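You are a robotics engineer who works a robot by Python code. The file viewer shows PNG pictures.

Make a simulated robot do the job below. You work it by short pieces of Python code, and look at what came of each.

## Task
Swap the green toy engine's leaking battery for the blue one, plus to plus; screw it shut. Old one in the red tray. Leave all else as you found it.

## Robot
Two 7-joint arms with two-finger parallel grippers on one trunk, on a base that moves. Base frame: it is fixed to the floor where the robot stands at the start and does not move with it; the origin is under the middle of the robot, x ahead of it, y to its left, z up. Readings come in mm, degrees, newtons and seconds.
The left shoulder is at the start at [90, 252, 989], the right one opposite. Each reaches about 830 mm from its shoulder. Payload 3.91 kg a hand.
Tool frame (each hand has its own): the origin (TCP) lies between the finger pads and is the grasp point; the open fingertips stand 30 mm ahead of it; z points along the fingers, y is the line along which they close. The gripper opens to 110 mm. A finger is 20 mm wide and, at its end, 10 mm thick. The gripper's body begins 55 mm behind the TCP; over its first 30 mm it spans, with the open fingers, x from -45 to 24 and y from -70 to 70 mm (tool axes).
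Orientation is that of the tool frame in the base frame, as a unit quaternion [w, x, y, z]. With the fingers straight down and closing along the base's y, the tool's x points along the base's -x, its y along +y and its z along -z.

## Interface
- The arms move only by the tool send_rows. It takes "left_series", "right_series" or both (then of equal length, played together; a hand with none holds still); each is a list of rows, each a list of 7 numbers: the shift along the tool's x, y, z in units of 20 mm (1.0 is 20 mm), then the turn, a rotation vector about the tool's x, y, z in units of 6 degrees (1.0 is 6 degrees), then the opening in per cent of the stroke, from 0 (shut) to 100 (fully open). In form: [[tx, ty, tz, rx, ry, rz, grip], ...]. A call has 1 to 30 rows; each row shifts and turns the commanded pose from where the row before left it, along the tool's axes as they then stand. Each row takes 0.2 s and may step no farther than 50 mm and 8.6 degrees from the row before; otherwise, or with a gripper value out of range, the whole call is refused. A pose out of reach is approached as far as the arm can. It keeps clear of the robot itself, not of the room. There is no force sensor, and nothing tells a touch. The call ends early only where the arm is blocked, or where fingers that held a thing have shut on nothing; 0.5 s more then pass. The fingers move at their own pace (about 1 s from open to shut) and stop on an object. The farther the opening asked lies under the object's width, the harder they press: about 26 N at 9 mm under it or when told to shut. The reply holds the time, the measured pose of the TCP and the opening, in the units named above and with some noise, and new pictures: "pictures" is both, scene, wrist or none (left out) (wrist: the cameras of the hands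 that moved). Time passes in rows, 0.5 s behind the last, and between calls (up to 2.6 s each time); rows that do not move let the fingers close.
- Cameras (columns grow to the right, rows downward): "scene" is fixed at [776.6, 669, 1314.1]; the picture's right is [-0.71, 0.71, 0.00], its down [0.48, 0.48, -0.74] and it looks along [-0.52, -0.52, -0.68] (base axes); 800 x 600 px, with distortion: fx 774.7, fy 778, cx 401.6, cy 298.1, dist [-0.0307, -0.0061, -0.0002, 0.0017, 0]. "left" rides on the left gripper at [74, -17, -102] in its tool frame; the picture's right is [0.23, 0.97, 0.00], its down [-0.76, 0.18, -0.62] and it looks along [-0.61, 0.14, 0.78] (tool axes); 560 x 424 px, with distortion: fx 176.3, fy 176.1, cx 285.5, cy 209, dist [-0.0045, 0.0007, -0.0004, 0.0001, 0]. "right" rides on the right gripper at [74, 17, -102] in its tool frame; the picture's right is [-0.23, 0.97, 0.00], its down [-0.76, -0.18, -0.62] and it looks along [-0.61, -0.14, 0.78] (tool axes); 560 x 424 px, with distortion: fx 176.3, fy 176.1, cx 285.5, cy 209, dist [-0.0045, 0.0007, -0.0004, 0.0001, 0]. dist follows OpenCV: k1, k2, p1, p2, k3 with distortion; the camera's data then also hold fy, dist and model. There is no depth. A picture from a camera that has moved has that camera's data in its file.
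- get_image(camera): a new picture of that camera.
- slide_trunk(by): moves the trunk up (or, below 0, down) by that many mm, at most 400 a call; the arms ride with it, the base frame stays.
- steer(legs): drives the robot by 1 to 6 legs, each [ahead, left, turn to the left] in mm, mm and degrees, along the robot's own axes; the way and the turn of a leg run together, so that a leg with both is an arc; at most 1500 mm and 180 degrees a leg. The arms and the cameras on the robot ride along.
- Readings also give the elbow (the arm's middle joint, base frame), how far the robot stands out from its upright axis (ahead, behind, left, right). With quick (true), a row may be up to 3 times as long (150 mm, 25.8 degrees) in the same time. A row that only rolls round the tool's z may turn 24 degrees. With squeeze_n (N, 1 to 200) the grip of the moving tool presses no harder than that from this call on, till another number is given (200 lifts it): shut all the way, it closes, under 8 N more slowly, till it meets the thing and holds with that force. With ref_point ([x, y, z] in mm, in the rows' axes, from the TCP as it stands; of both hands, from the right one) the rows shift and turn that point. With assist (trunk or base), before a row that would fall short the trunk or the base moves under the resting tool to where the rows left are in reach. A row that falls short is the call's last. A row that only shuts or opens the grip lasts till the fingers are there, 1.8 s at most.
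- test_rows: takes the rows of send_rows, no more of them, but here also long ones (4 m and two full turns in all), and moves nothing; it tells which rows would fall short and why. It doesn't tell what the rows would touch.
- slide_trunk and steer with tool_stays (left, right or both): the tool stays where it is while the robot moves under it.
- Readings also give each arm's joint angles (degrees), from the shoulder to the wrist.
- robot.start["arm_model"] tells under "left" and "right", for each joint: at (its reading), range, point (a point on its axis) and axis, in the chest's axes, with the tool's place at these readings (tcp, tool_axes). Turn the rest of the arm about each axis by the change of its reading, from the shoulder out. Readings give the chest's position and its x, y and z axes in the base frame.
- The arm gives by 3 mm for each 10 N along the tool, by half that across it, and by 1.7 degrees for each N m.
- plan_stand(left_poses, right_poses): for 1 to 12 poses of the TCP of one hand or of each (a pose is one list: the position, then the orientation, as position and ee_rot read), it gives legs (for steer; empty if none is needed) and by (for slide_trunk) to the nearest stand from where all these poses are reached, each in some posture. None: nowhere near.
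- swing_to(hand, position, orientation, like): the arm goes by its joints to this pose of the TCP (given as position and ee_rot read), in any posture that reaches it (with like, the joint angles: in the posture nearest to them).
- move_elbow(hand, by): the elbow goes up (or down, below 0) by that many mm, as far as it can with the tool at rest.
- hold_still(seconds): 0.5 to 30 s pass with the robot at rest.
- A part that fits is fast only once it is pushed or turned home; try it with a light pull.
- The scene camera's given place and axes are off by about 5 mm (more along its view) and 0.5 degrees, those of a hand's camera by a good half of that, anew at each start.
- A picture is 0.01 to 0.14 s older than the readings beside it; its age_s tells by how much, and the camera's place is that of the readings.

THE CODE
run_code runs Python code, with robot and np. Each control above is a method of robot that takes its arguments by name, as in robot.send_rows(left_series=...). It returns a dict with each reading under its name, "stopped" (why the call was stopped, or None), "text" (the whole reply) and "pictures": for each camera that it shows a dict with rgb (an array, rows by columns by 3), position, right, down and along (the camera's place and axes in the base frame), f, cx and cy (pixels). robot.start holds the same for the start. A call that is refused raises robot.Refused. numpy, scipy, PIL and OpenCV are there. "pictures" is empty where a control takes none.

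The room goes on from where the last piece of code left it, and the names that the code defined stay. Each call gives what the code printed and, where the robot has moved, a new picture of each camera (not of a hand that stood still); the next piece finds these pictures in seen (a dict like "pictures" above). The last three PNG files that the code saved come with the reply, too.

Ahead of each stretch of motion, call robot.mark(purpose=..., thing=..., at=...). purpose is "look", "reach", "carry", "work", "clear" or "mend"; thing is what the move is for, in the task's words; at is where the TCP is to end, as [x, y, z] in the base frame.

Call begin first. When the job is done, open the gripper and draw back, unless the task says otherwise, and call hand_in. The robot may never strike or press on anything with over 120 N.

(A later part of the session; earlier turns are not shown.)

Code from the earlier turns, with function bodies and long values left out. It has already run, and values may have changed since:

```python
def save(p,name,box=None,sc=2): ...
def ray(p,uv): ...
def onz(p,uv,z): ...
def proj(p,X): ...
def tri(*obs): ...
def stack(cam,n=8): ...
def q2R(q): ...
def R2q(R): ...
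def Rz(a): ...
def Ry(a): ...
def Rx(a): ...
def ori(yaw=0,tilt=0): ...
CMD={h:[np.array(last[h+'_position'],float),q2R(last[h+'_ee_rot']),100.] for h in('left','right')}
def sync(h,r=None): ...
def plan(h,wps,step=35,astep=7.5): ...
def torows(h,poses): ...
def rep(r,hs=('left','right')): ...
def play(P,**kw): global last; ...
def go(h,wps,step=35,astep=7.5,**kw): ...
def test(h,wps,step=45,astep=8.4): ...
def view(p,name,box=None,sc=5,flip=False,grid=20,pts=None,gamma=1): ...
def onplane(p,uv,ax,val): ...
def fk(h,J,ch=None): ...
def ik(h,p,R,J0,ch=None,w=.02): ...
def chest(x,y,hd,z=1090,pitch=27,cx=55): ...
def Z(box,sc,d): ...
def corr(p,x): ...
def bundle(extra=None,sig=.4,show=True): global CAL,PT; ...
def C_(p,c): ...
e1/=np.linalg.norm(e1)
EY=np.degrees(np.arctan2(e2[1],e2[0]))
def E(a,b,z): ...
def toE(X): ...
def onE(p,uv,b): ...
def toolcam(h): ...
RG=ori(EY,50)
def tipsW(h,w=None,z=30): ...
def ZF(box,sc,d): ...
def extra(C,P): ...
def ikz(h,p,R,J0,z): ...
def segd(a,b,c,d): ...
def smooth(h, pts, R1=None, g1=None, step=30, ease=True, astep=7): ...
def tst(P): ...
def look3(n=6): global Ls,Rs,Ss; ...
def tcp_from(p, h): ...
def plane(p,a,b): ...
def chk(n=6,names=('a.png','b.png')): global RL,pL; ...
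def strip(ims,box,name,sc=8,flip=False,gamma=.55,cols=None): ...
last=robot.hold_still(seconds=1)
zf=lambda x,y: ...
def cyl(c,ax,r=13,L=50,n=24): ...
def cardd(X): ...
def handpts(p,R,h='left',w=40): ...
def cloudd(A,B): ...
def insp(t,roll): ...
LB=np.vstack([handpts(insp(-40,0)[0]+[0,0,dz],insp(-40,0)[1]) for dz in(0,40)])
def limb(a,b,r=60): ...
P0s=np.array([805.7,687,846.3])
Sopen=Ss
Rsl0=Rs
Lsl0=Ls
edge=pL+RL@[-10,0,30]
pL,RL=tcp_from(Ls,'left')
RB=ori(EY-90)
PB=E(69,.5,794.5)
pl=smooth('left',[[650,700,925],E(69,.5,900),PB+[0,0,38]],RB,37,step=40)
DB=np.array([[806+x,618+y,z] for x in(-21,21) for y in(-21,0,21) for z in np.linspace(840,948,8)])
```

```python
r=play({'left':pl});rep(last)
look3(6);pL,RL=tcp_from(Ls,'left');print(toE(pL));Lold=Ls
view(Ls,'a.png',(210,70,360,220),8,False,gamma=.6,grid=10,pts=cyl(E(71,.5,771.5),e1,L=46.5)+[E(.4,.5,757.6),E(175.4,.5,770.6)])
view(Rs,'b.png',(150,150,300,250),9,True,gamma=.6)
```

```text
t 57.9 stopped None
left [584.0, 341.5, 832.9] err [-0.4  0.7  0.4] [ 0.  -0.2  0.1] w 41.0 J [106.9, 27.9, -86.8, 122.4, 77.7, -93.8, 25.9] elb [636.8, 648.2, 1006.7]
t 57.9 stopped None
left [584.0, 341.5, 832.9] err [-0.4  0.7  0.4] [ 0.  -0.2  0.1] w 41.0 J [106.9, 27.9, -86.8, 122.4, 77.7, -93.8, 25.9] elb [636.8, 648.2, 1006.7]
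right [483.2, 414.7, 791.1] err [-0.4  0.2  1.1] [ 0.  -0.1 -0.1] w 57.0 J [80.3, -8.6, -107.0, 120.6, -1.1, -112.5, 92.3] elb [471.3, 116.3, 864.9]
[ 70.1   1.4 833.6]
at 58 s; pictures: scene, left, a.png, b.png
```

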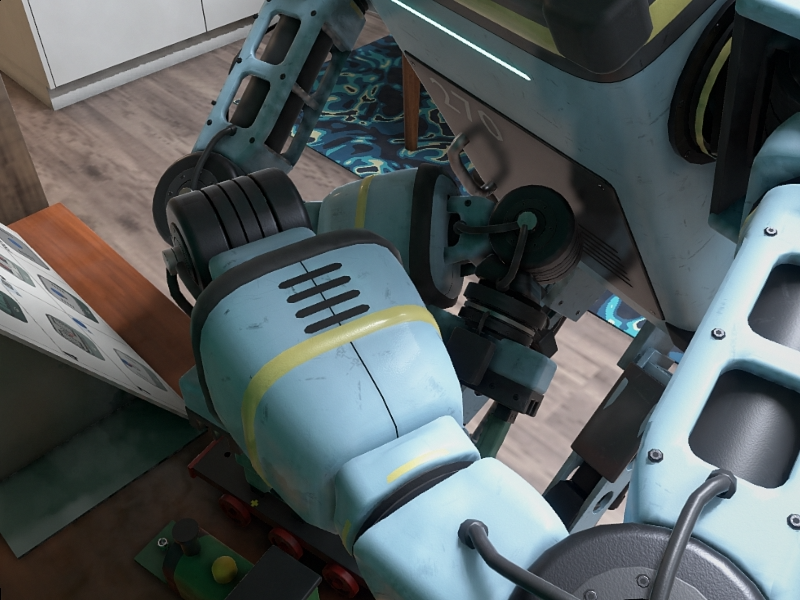

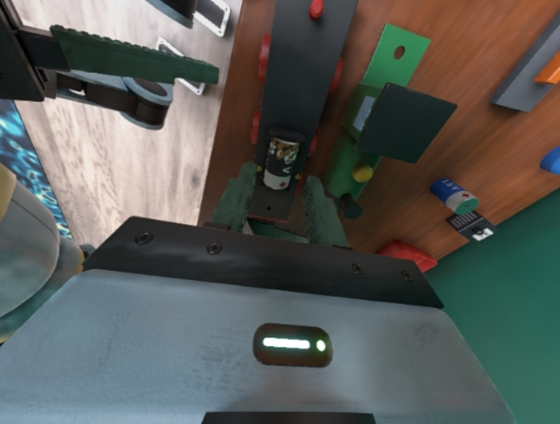

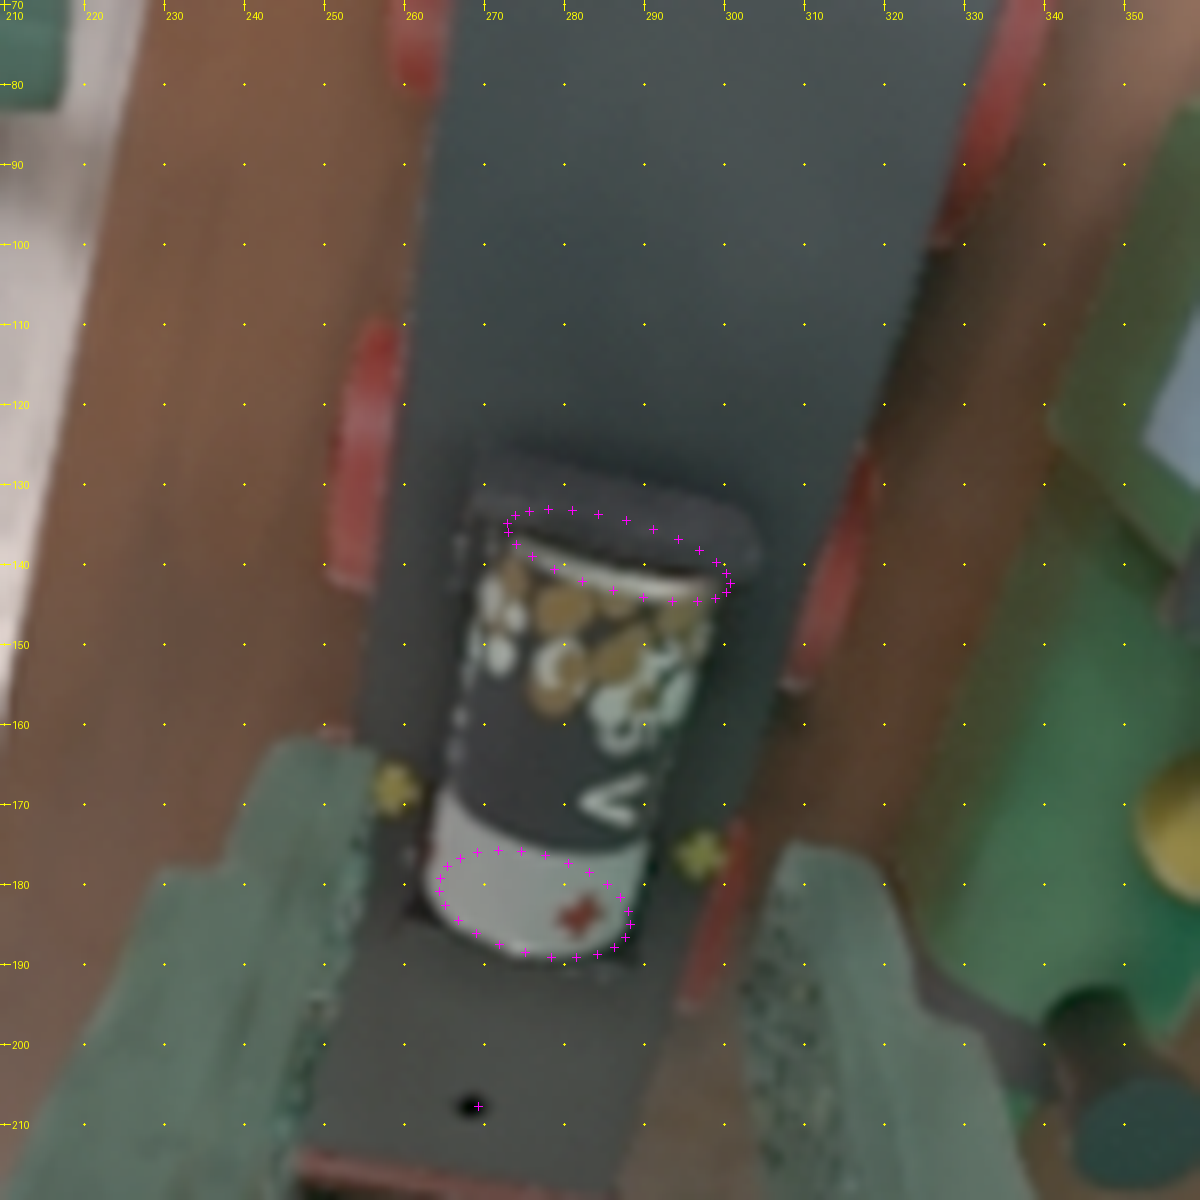

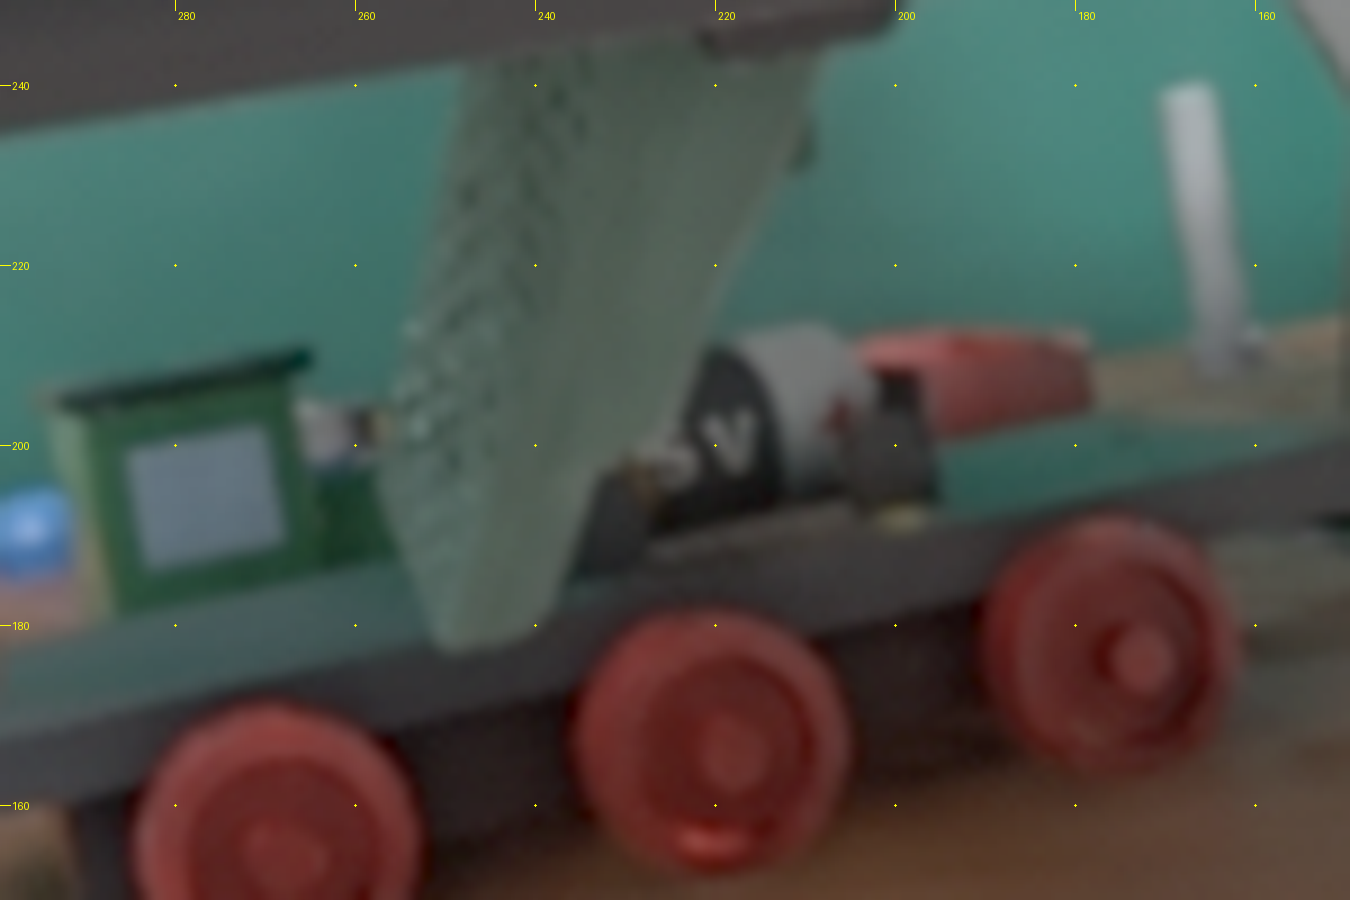

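```python
PB=E(68.5,0,794)
r=go('left',[(PB+[0,0,8],None,None,15),(PB,None,None,8),(None,None,None),(None,None,0)])
robot.mark(purpose='carry',thing='leaking battery to the red tray',at=[868,228,767])
r=go('left',[(PB+[0,0,6],None,None,2)])
look3(4)
strip([Sopen,Ss],(175,420,330,570),'a.png',5,gamma=.6)
view(Rs,'b.png',(150,150,300,250),9,True,gamma=.6)
view(Ls,'c.png',(210,100,360,250),7,False,gamma=.6,grid=10)
```

```text
t 59.5 stopped None
left [584.1, 341.0, 796.5] err [0.1 0.8 2.5] [ 0.  -0.2  0.1] w 24.9 J [103.2, 27.8, -89.8, 120.7, 72.3, -91.0, 24.8] elb [630.3, 645.4, 988.4]
t 60.4 stopped None
left [584.2, 340.9, 800.2] err [0.2 0.7 0.2] [-0.1 -0.1  0.1] w 24.9 J [103.5, 27.9, -89.4, 121.0, 72.8, -91.4, 25.0] elb [631.8, 645.5, 990.1]
at 60 s; pictures: scene, left, a.png, b.png, c.png
```

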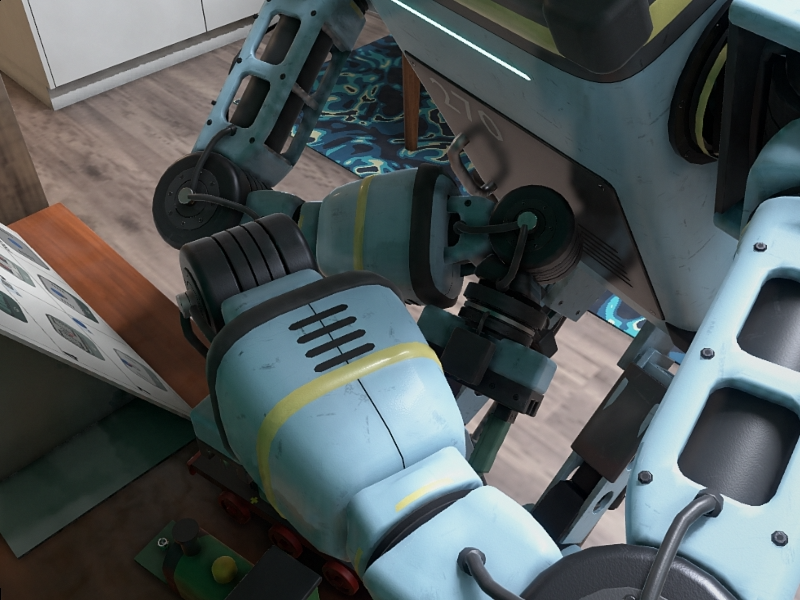

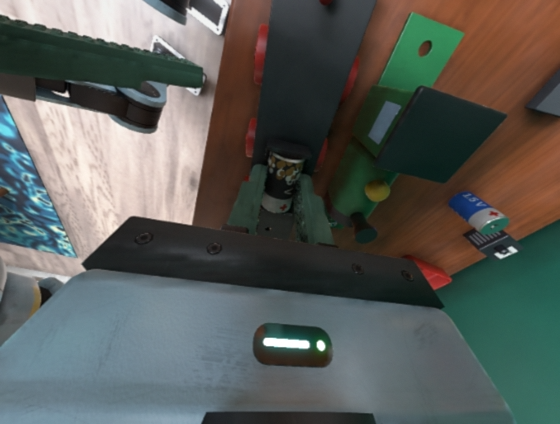

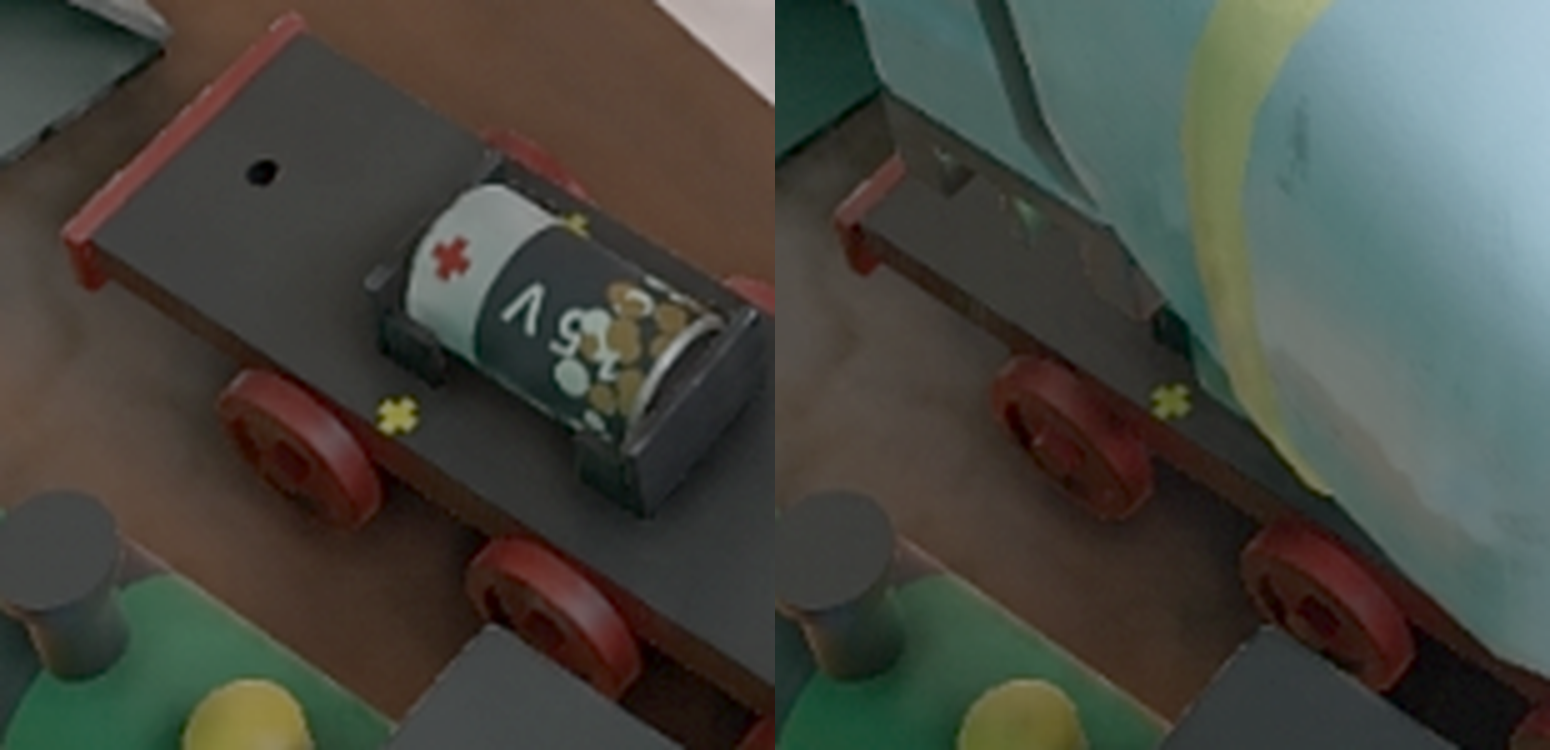

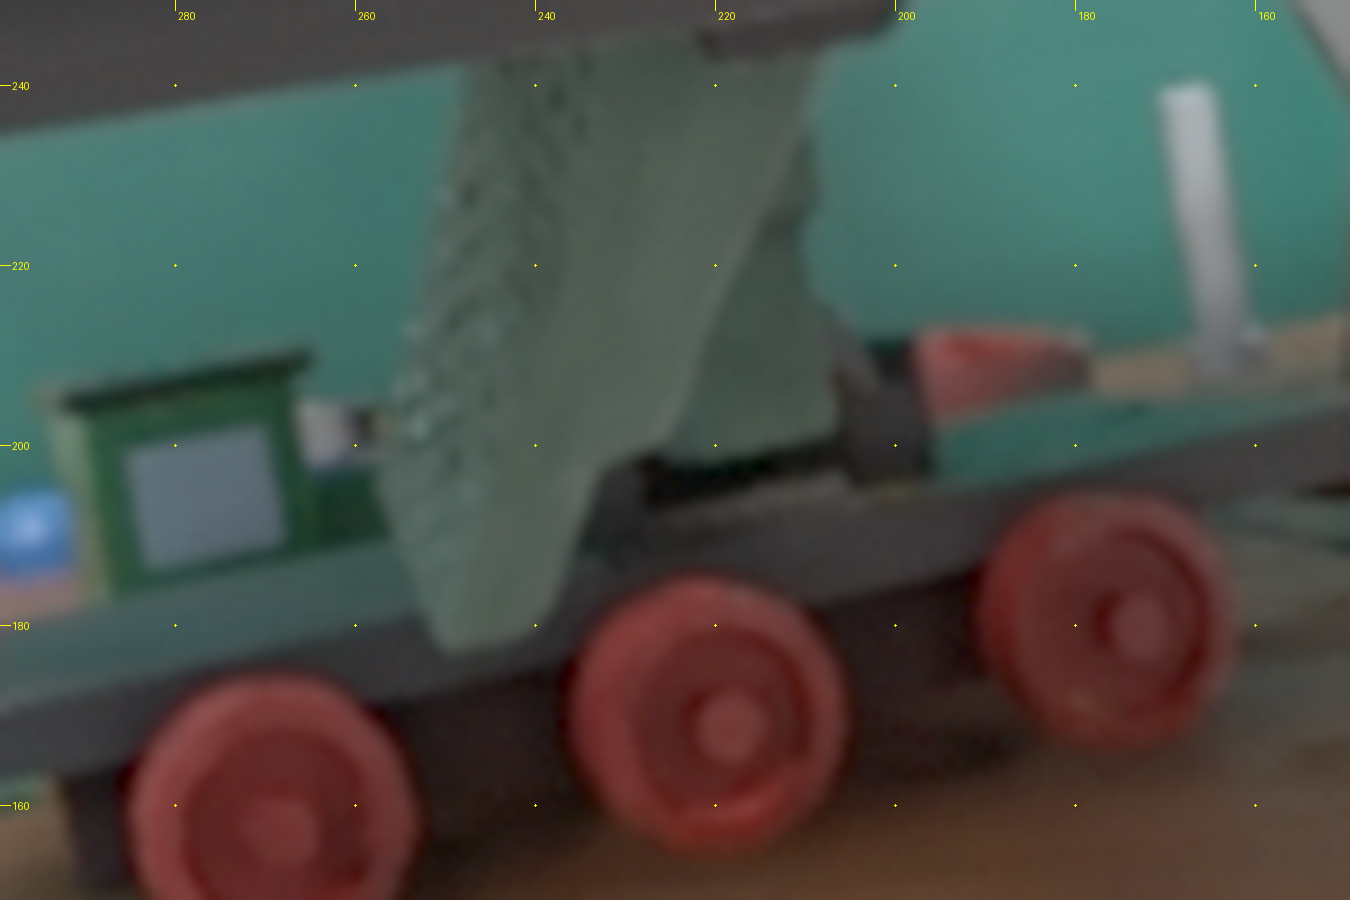

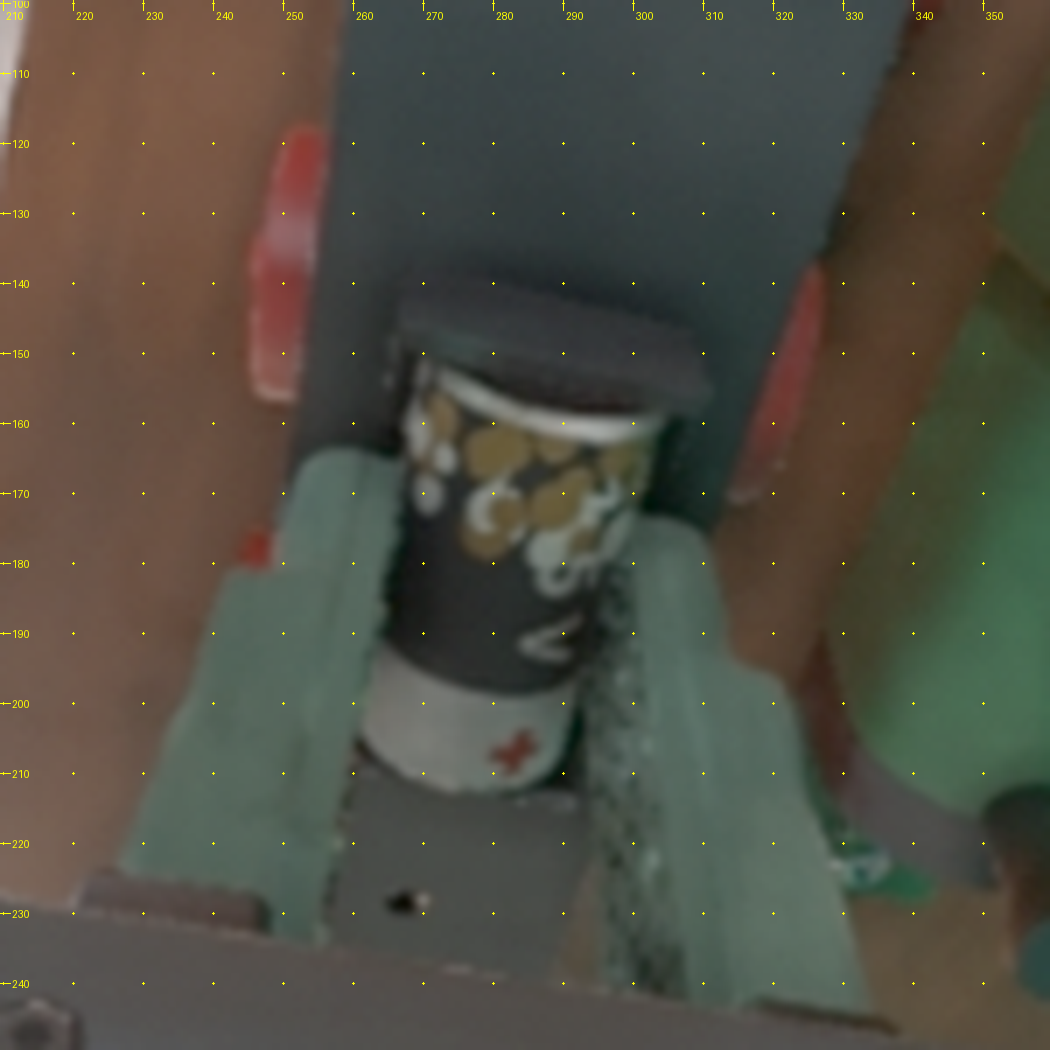

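```python
RH=E(167,-24,786)
pr=plan('right',[(E(166,-45,796),None,100,12),(E(167,-25,793),None,None,10),(RH,None,None,4)])
pl=plan('left',[(PB+[0,0,1],None,None,1.7)])
tst({'right':pr})
print(cloudd(handpts(RH,RG,'right',110),handpts(PB,RB)))
robot.mark(purpose='reach',thing='engine chassis: hold it down while the leaking battery is pulled',at=RH.tolist())
r=play({'right':pr,'left':pl})
look3(4)
view(Rs,'b.png',(100,60,420,250),4.5,True,gamma=.6)
view(Ls,'c.png',(100,0,400,250),5,False,gamma=.6)
strip([Sopen,Ss],(175,420,330,570),'a.png',5,gamma=.6)
```

```text
every row is in reach
19.0
t 62.6 stopped None
right [543.7, 433.6, 786.2] err [1.5 1.  0.2] [ 0.  -0.1 -0.1] w 110.1 J [82.8, -8.8, -102.1, 111.4, 2.1, -102.9, 89.2] elb [482.9, 110.1, 881.1]
left [583.7, 340.3, 795.5] err [-0.3  0.1  0.5] [ 0.1 -0.1  0.1] w 24.9 J [103.7, 27.8, -90.5, 120.6, 72.6, -90.5, 24.9] elb [630.8, 644.0, 992.6]
at 63 s; pictures: scene, right, left, b.png, c.png, a.png
```

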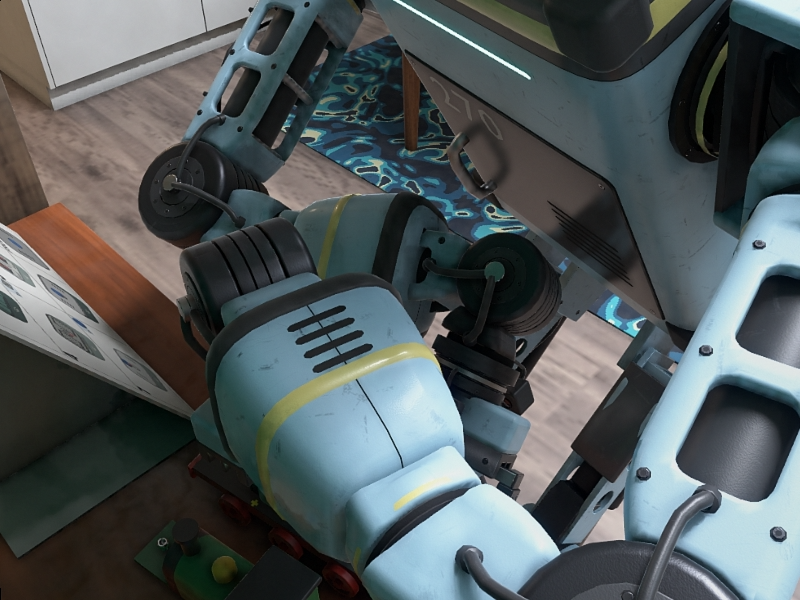

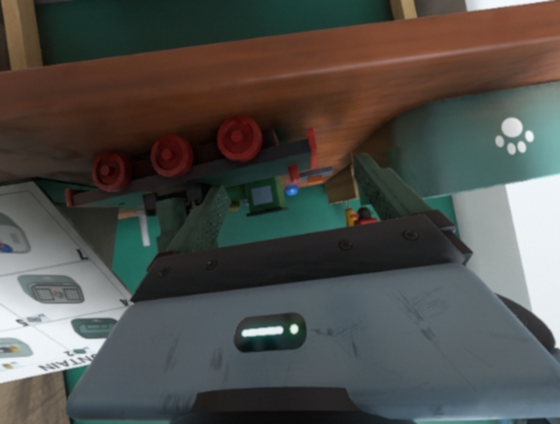

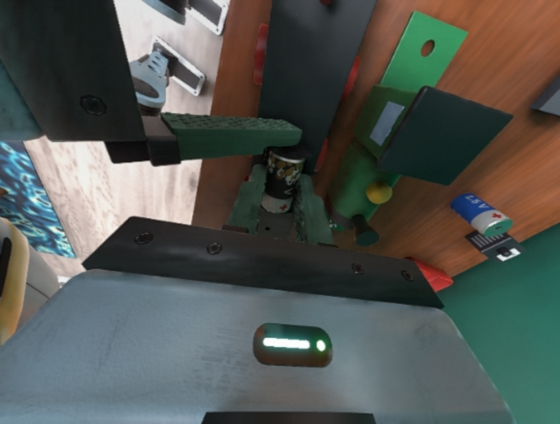

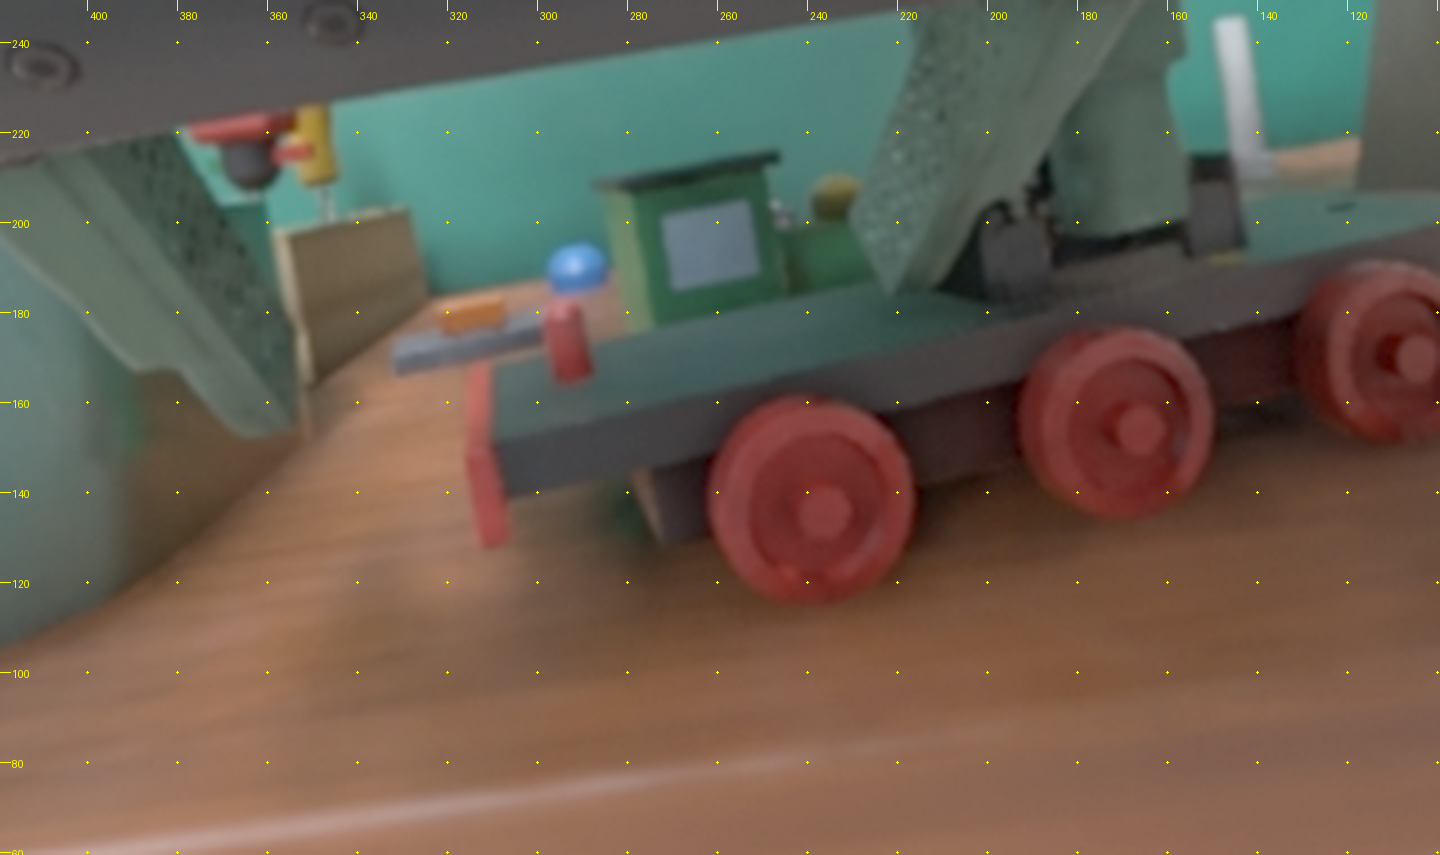

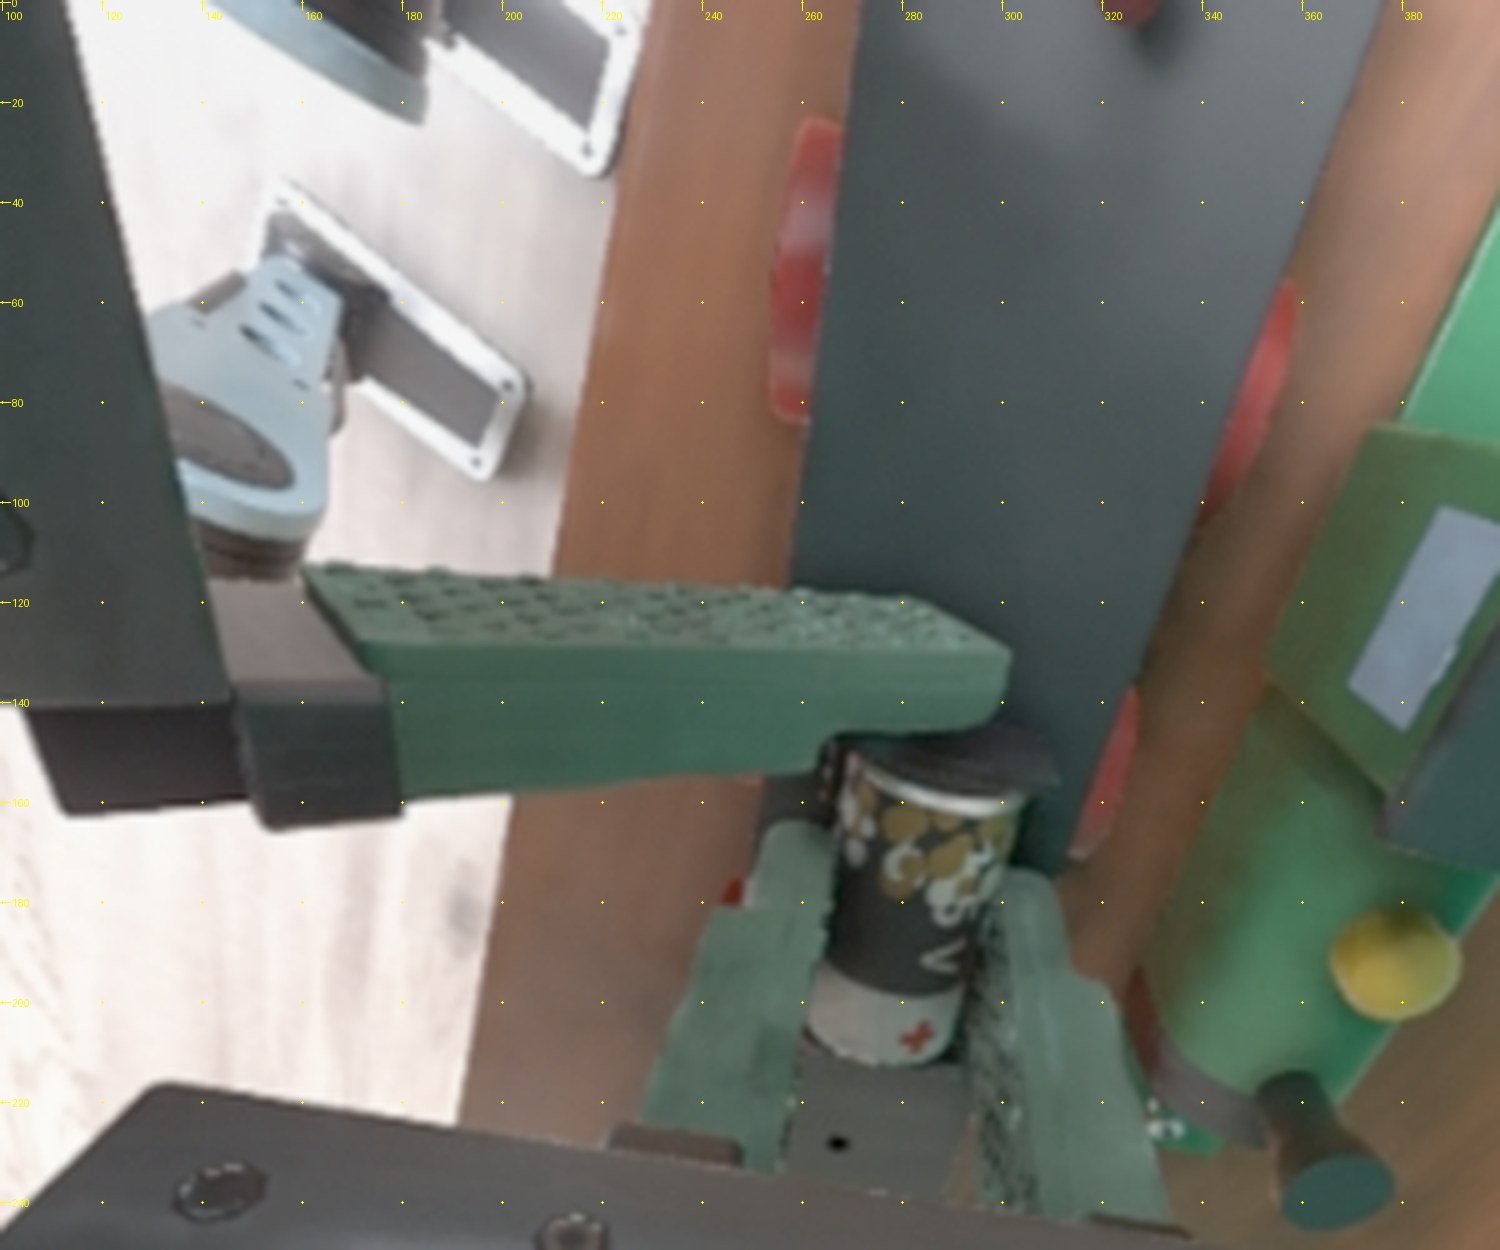

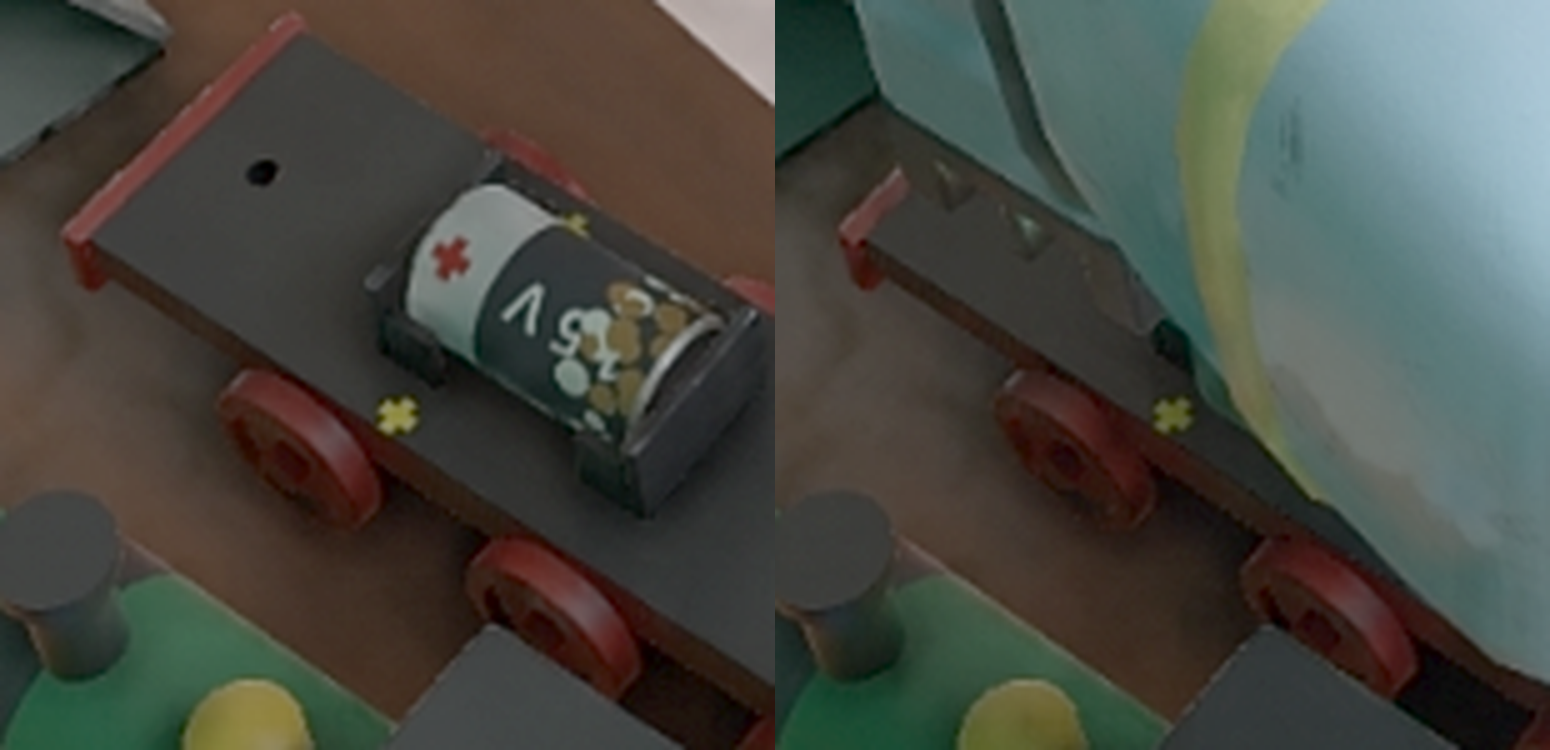

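```python
robot.mark(purpose='work',thing='leaking battery: pull it out of its clips',at=(PB+[0,0,12]).tolist())
pr=plan('right',[(RH-[0,0,6.5],None,None,2.2)])
pl=[tuple(CMD['left'])]*3+plan('left',[(PB+[0,0,11],None,None,2)])
r=play({'right':pr,'left':pl})
look3(4)
view(Rs,'b.png',(100,110,300,250),7,True,gamma=.6)
view(Ls,'c.png',(210,100,360,250),7,False,gamma=.6)
strip([Sopen,Ss],(175,420,330,570),'a.png',5,gamma=.6)
```

```text
t 64.7 stopped None
right [542.7, 433.7, 782.8] err [0.5 1.1 3.3] [-0.5 -0.4 -0. ] w 110.1 J [82.6, -8.8, -102.8, 110.8, 1.4, -102.7, 89.1] elb [481.1, 111.9, 878.4]
left [583.7, 339.2, 806.6] err [-0.3 -1.   1.6] [ 0.  -0.2  0.1] w 24.9 J [104.6, 27.9, -89.5, 121.3, 73.9, -91.4, 25.3] elb [631.5, 645.8, 999.4]
at 65 s; pictures: scene, right, left, b.png, c.png, a.png
```

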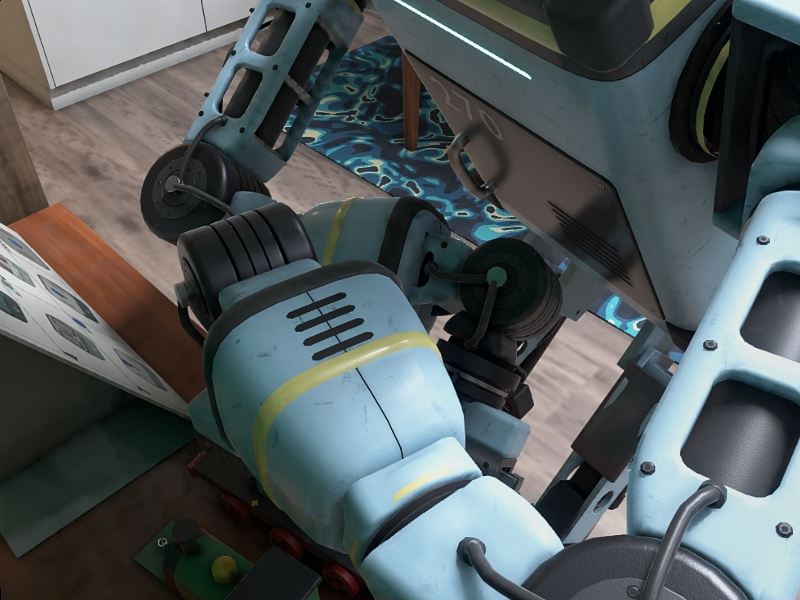

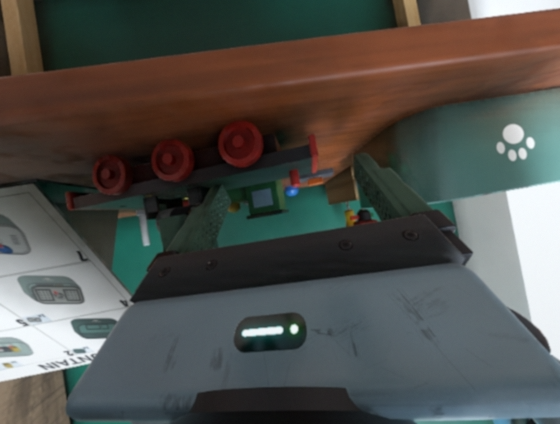

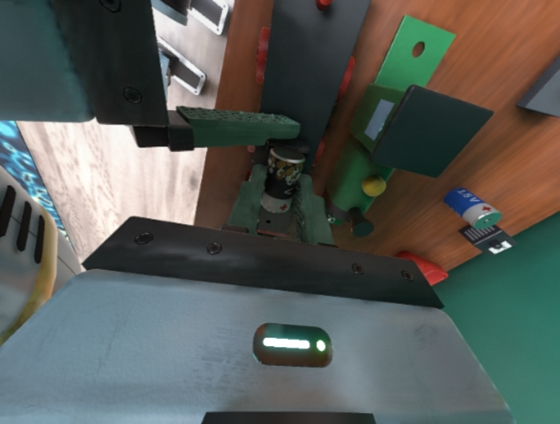

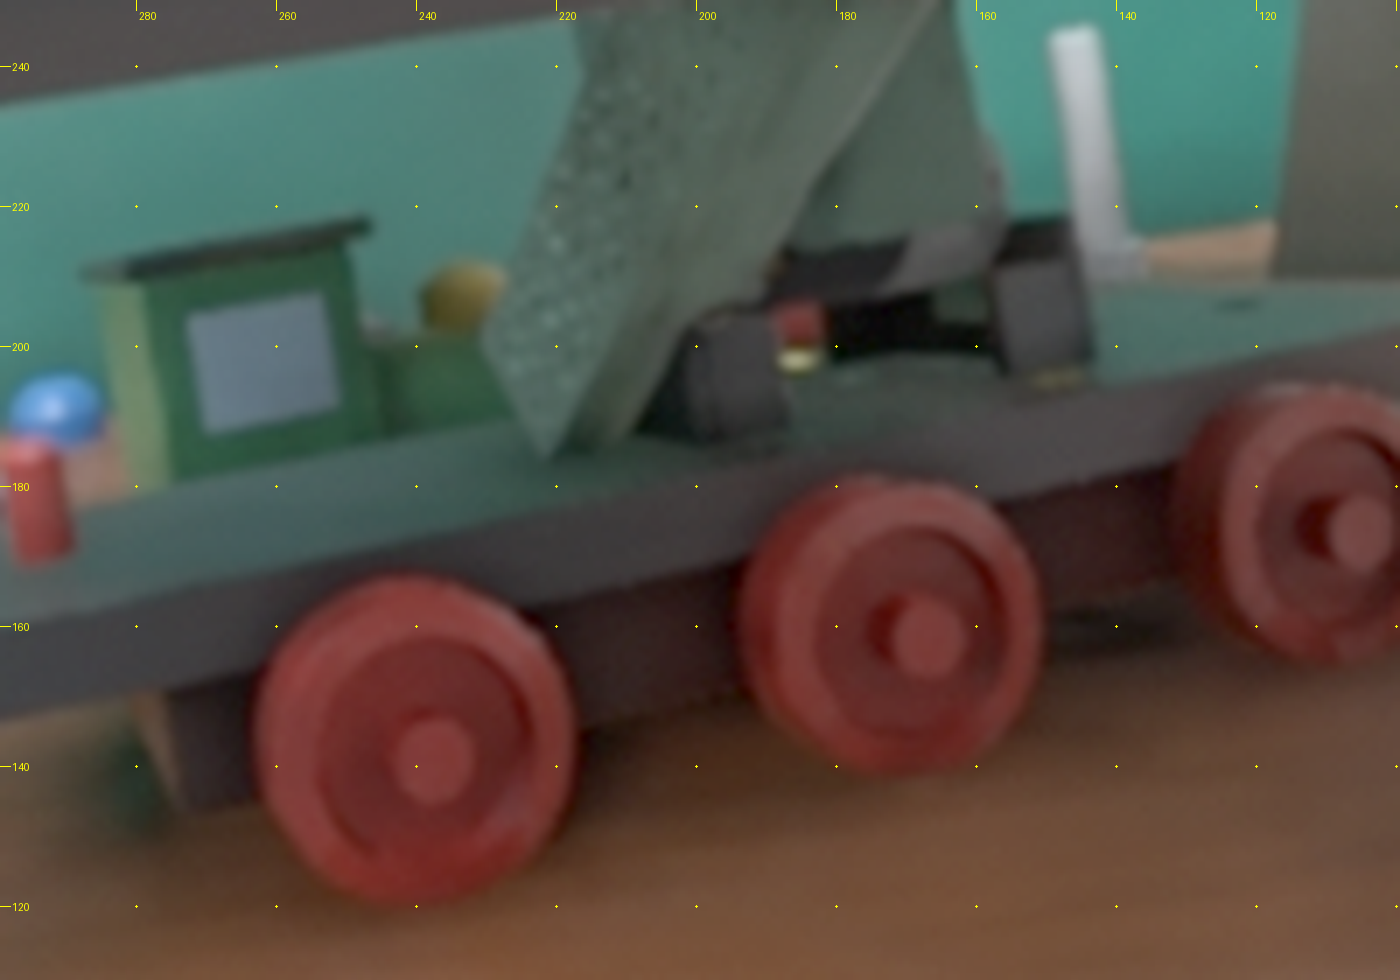

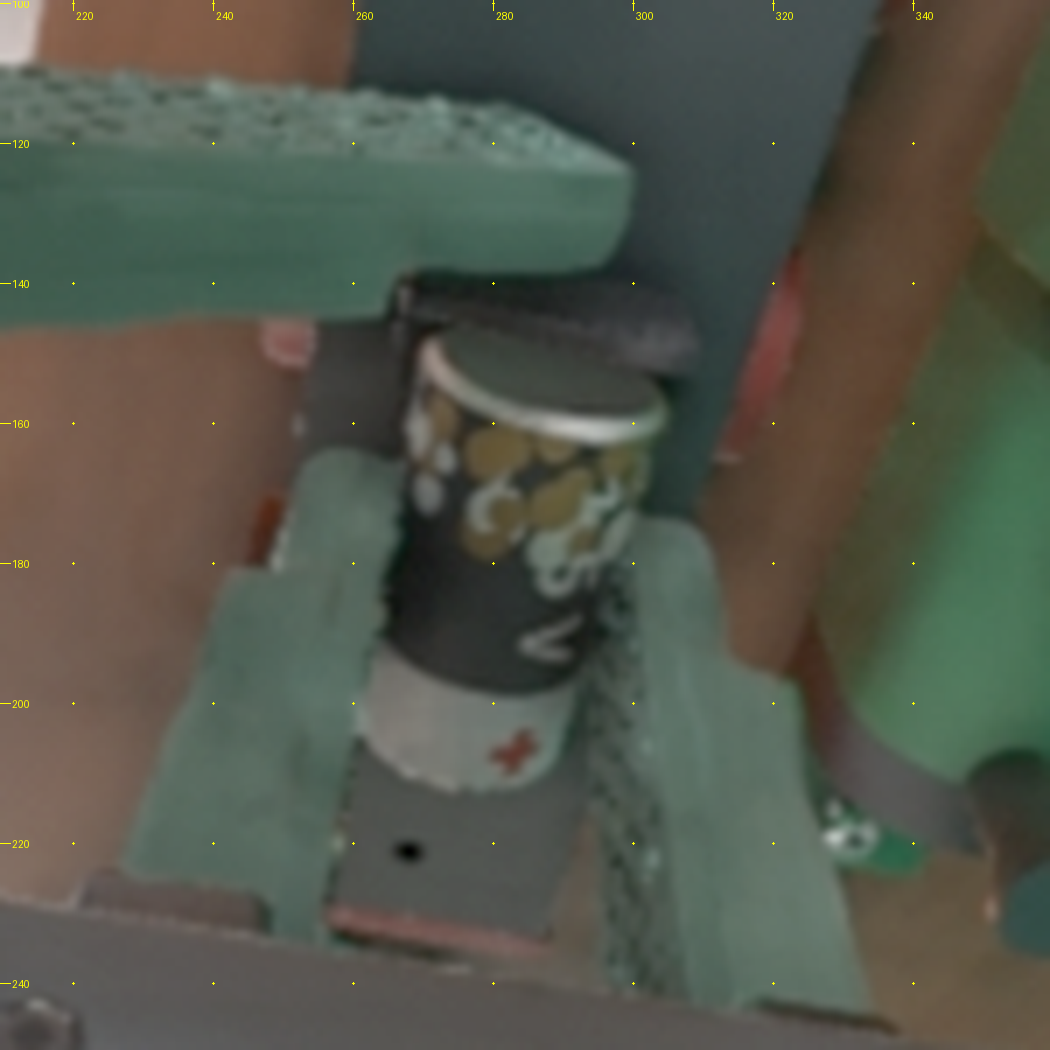

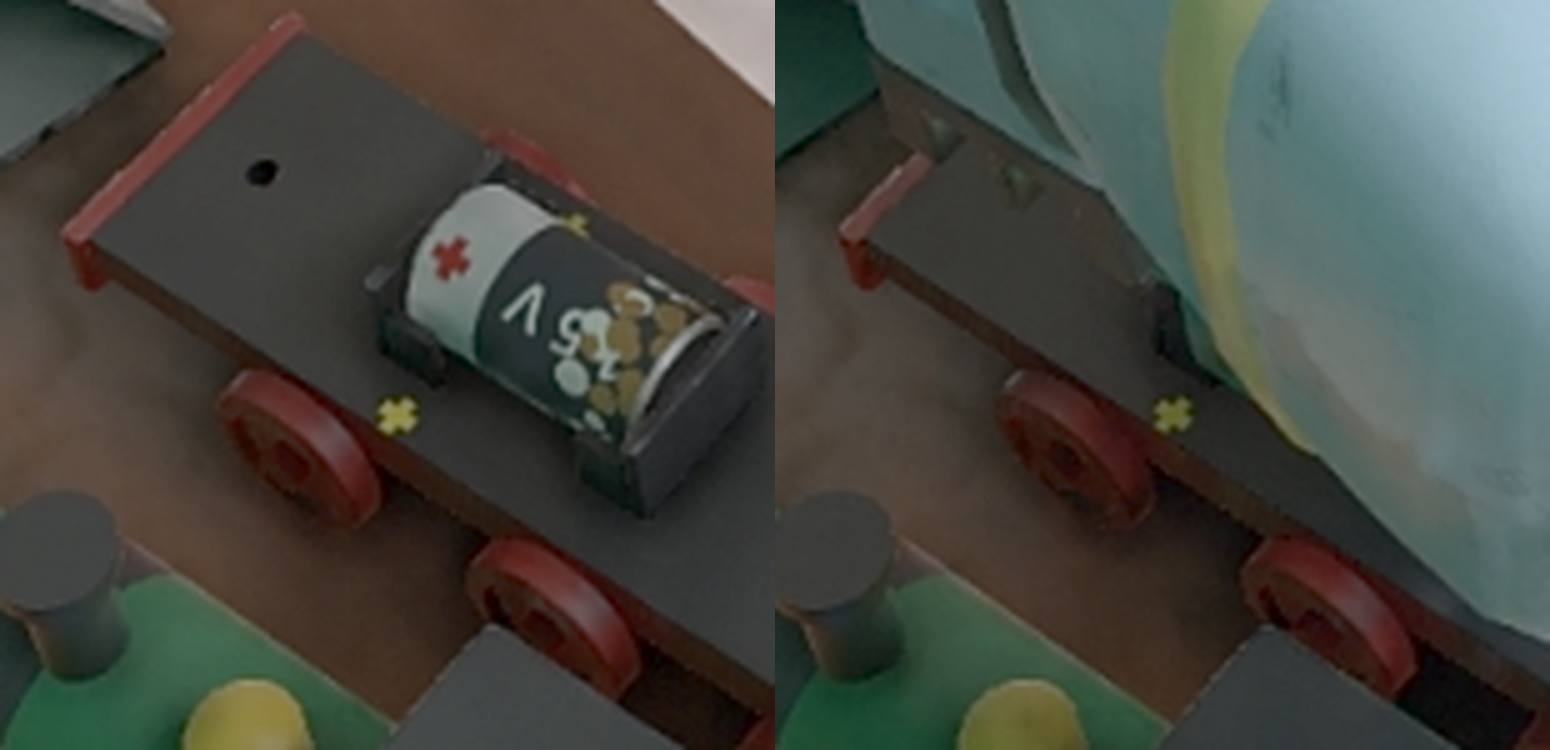

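```python
RT=ori(-58,17);PTR=np.array([872,224,746.])-24.5*RT[:,2]
c0=list(CMD['left'])
p1=plan('left',[(PB+[0,0,28],None,None,8.5)]);CMD['left']=list(p1[-1])
p2=smooth('left',[E(69,5,875),[850,350,860],PTR+[0,0,60],PTR+[0,0,22]],RT,0,step=36);CMD['left']=c0
pl=p1+p2
def along(h,poses,obst={},J=None):
    J=np.array(last[h+'_joint angles']) if J is None else J
    for p,R,g in poses:
        J,e,el=ik(h,p,R,J);wr=p-190*R[:,2];A=handpts(p,R,h,max(26,g*1.1));B=limb(el,wr)
        print(p.round(0),J,e,'card',cardd(A).min().round(0),cardd(B).min().round(0),'zmin',A[:,2].min().round(0),*[f'{k} {cloudd(A,o)} {cloudd(B,o)}' for k,o in obst.items()])
    return J
RC=np.vstack([handpts(RH,RG,'right',110),limb(np.array(last['right_elbow']),RH-190*RG[:,2])])
along('left',pl+[(PTR,RT,0)],dict(right=RC));tst({'left':pl+[(PTR,RT,0)]})
print(cloudd(LB,RC))
```

```text
[584. 340. 814.] [105.  28. -89. 121.  75. -92.  25.] 0.0 card 97.0 191.0 zmin 784.0 right 20.0 94.0
[584. 340. 822.] [106.  28. -88. 122.  76. -93.  25.] 0.0 card 100.0 192.0 zmin 792.0 right 25.0 99.0
[588. 341. 837.] [107.  28. -86. 122.  78. -93.  26.] 0.0 card 103.0 195.0 zmin 807.0 right 26.0 111.0
[600. 341. 850.] [108.  29. -85. 121.  79. -94.  25.] 0.0 card 103.0 199.0 zmin 819.0 right 36.0 125.0
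[617. 342. 859.] [109.  30. -83. 119.  80. -94.  23.] 0.0 card 100.0 202.0 zmin 828.0 right 54.0 140.0
[640. 343. 865.] [109.  31. -82. 116.  80. -93.  20.] 0.0 card 97.0 205.0 zmin 834.0 right 72.0 156.0
[667. 344. 868.] [110.  31. -81. 112.  80. -92.  17.] 0.0 card 93.0 207.0 zmin 837.0 right 90.0 170.0
[698. 345. 868.] [110.  31. -81. 106.  80. -91.  13.] 0.0 card 88.0 209.0 zmin 837.0 right 113.0 181.0
[732. 346. 867.] [110.  31. -80. 100.  80. -89.   9.] 0.0 card 90.0 207.0 zmin 835.0 right 141.0 193.0
[768. 345. 864.] [110.  30. -80.  93.  79. -87.   4.] 0.0 card 92.0 200.0 zmin 833.0 right 173.0 202.0
[803. 339. 860.] [110.  27. -79.  84.  79. -84.   0.] 0.0 card 88.0 185.0 zmin 829.0 right 203.0 205.0
[834. 327. 855.] [110.  23. -79.  75.  79. -82.  -3.] 0.0 card 83.0 168.0 zmin 824.0 right 225.0 202.0
[854. 305. 849.] [110.  18. -79.  66.  78. -80.  -6.] 0.0 card 78.0 146.0 zmin 817.0 right 240.0 191.0
[861. 279. 842.] [110.  13. -79.  60.  77. -78.  -5.] 0.0 card 68.0 122.0 zmin 810.0 right 237.0 177.0
[864. 258. 833.] [109.   9. -79.  55.  76. -76.  -5.] 0.0 card 61.0 101.0 zmin 801.0 right 234.0 163.0
[866. 242. 821.] [108.   6. -79.  51.  75. -74.  -5.] 0.0 card 51.0 84.0 zmin 789.0 right 231.0 150.0
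[868. 233. 807.] [107.   4. -79.  48.  75. -72.  -5.] 0.0 card 45.0 74.0 zmin 775.0 right 226.0 139.0
[868. 230. 791.] [106.   4. -79.  46.  74. -69.  -5.] 0.0 card 42.0 71.0 zmin 760.0 right 220.0 131.0
[868. 230. 769.] [104.   3. -80.  44.  74. -67.  -6.] 0.0 card 39.0 68.0 zmin 738.0 right 214.0 120.0
every row is in reach
19.0
at 65 s; pictures: scene
```

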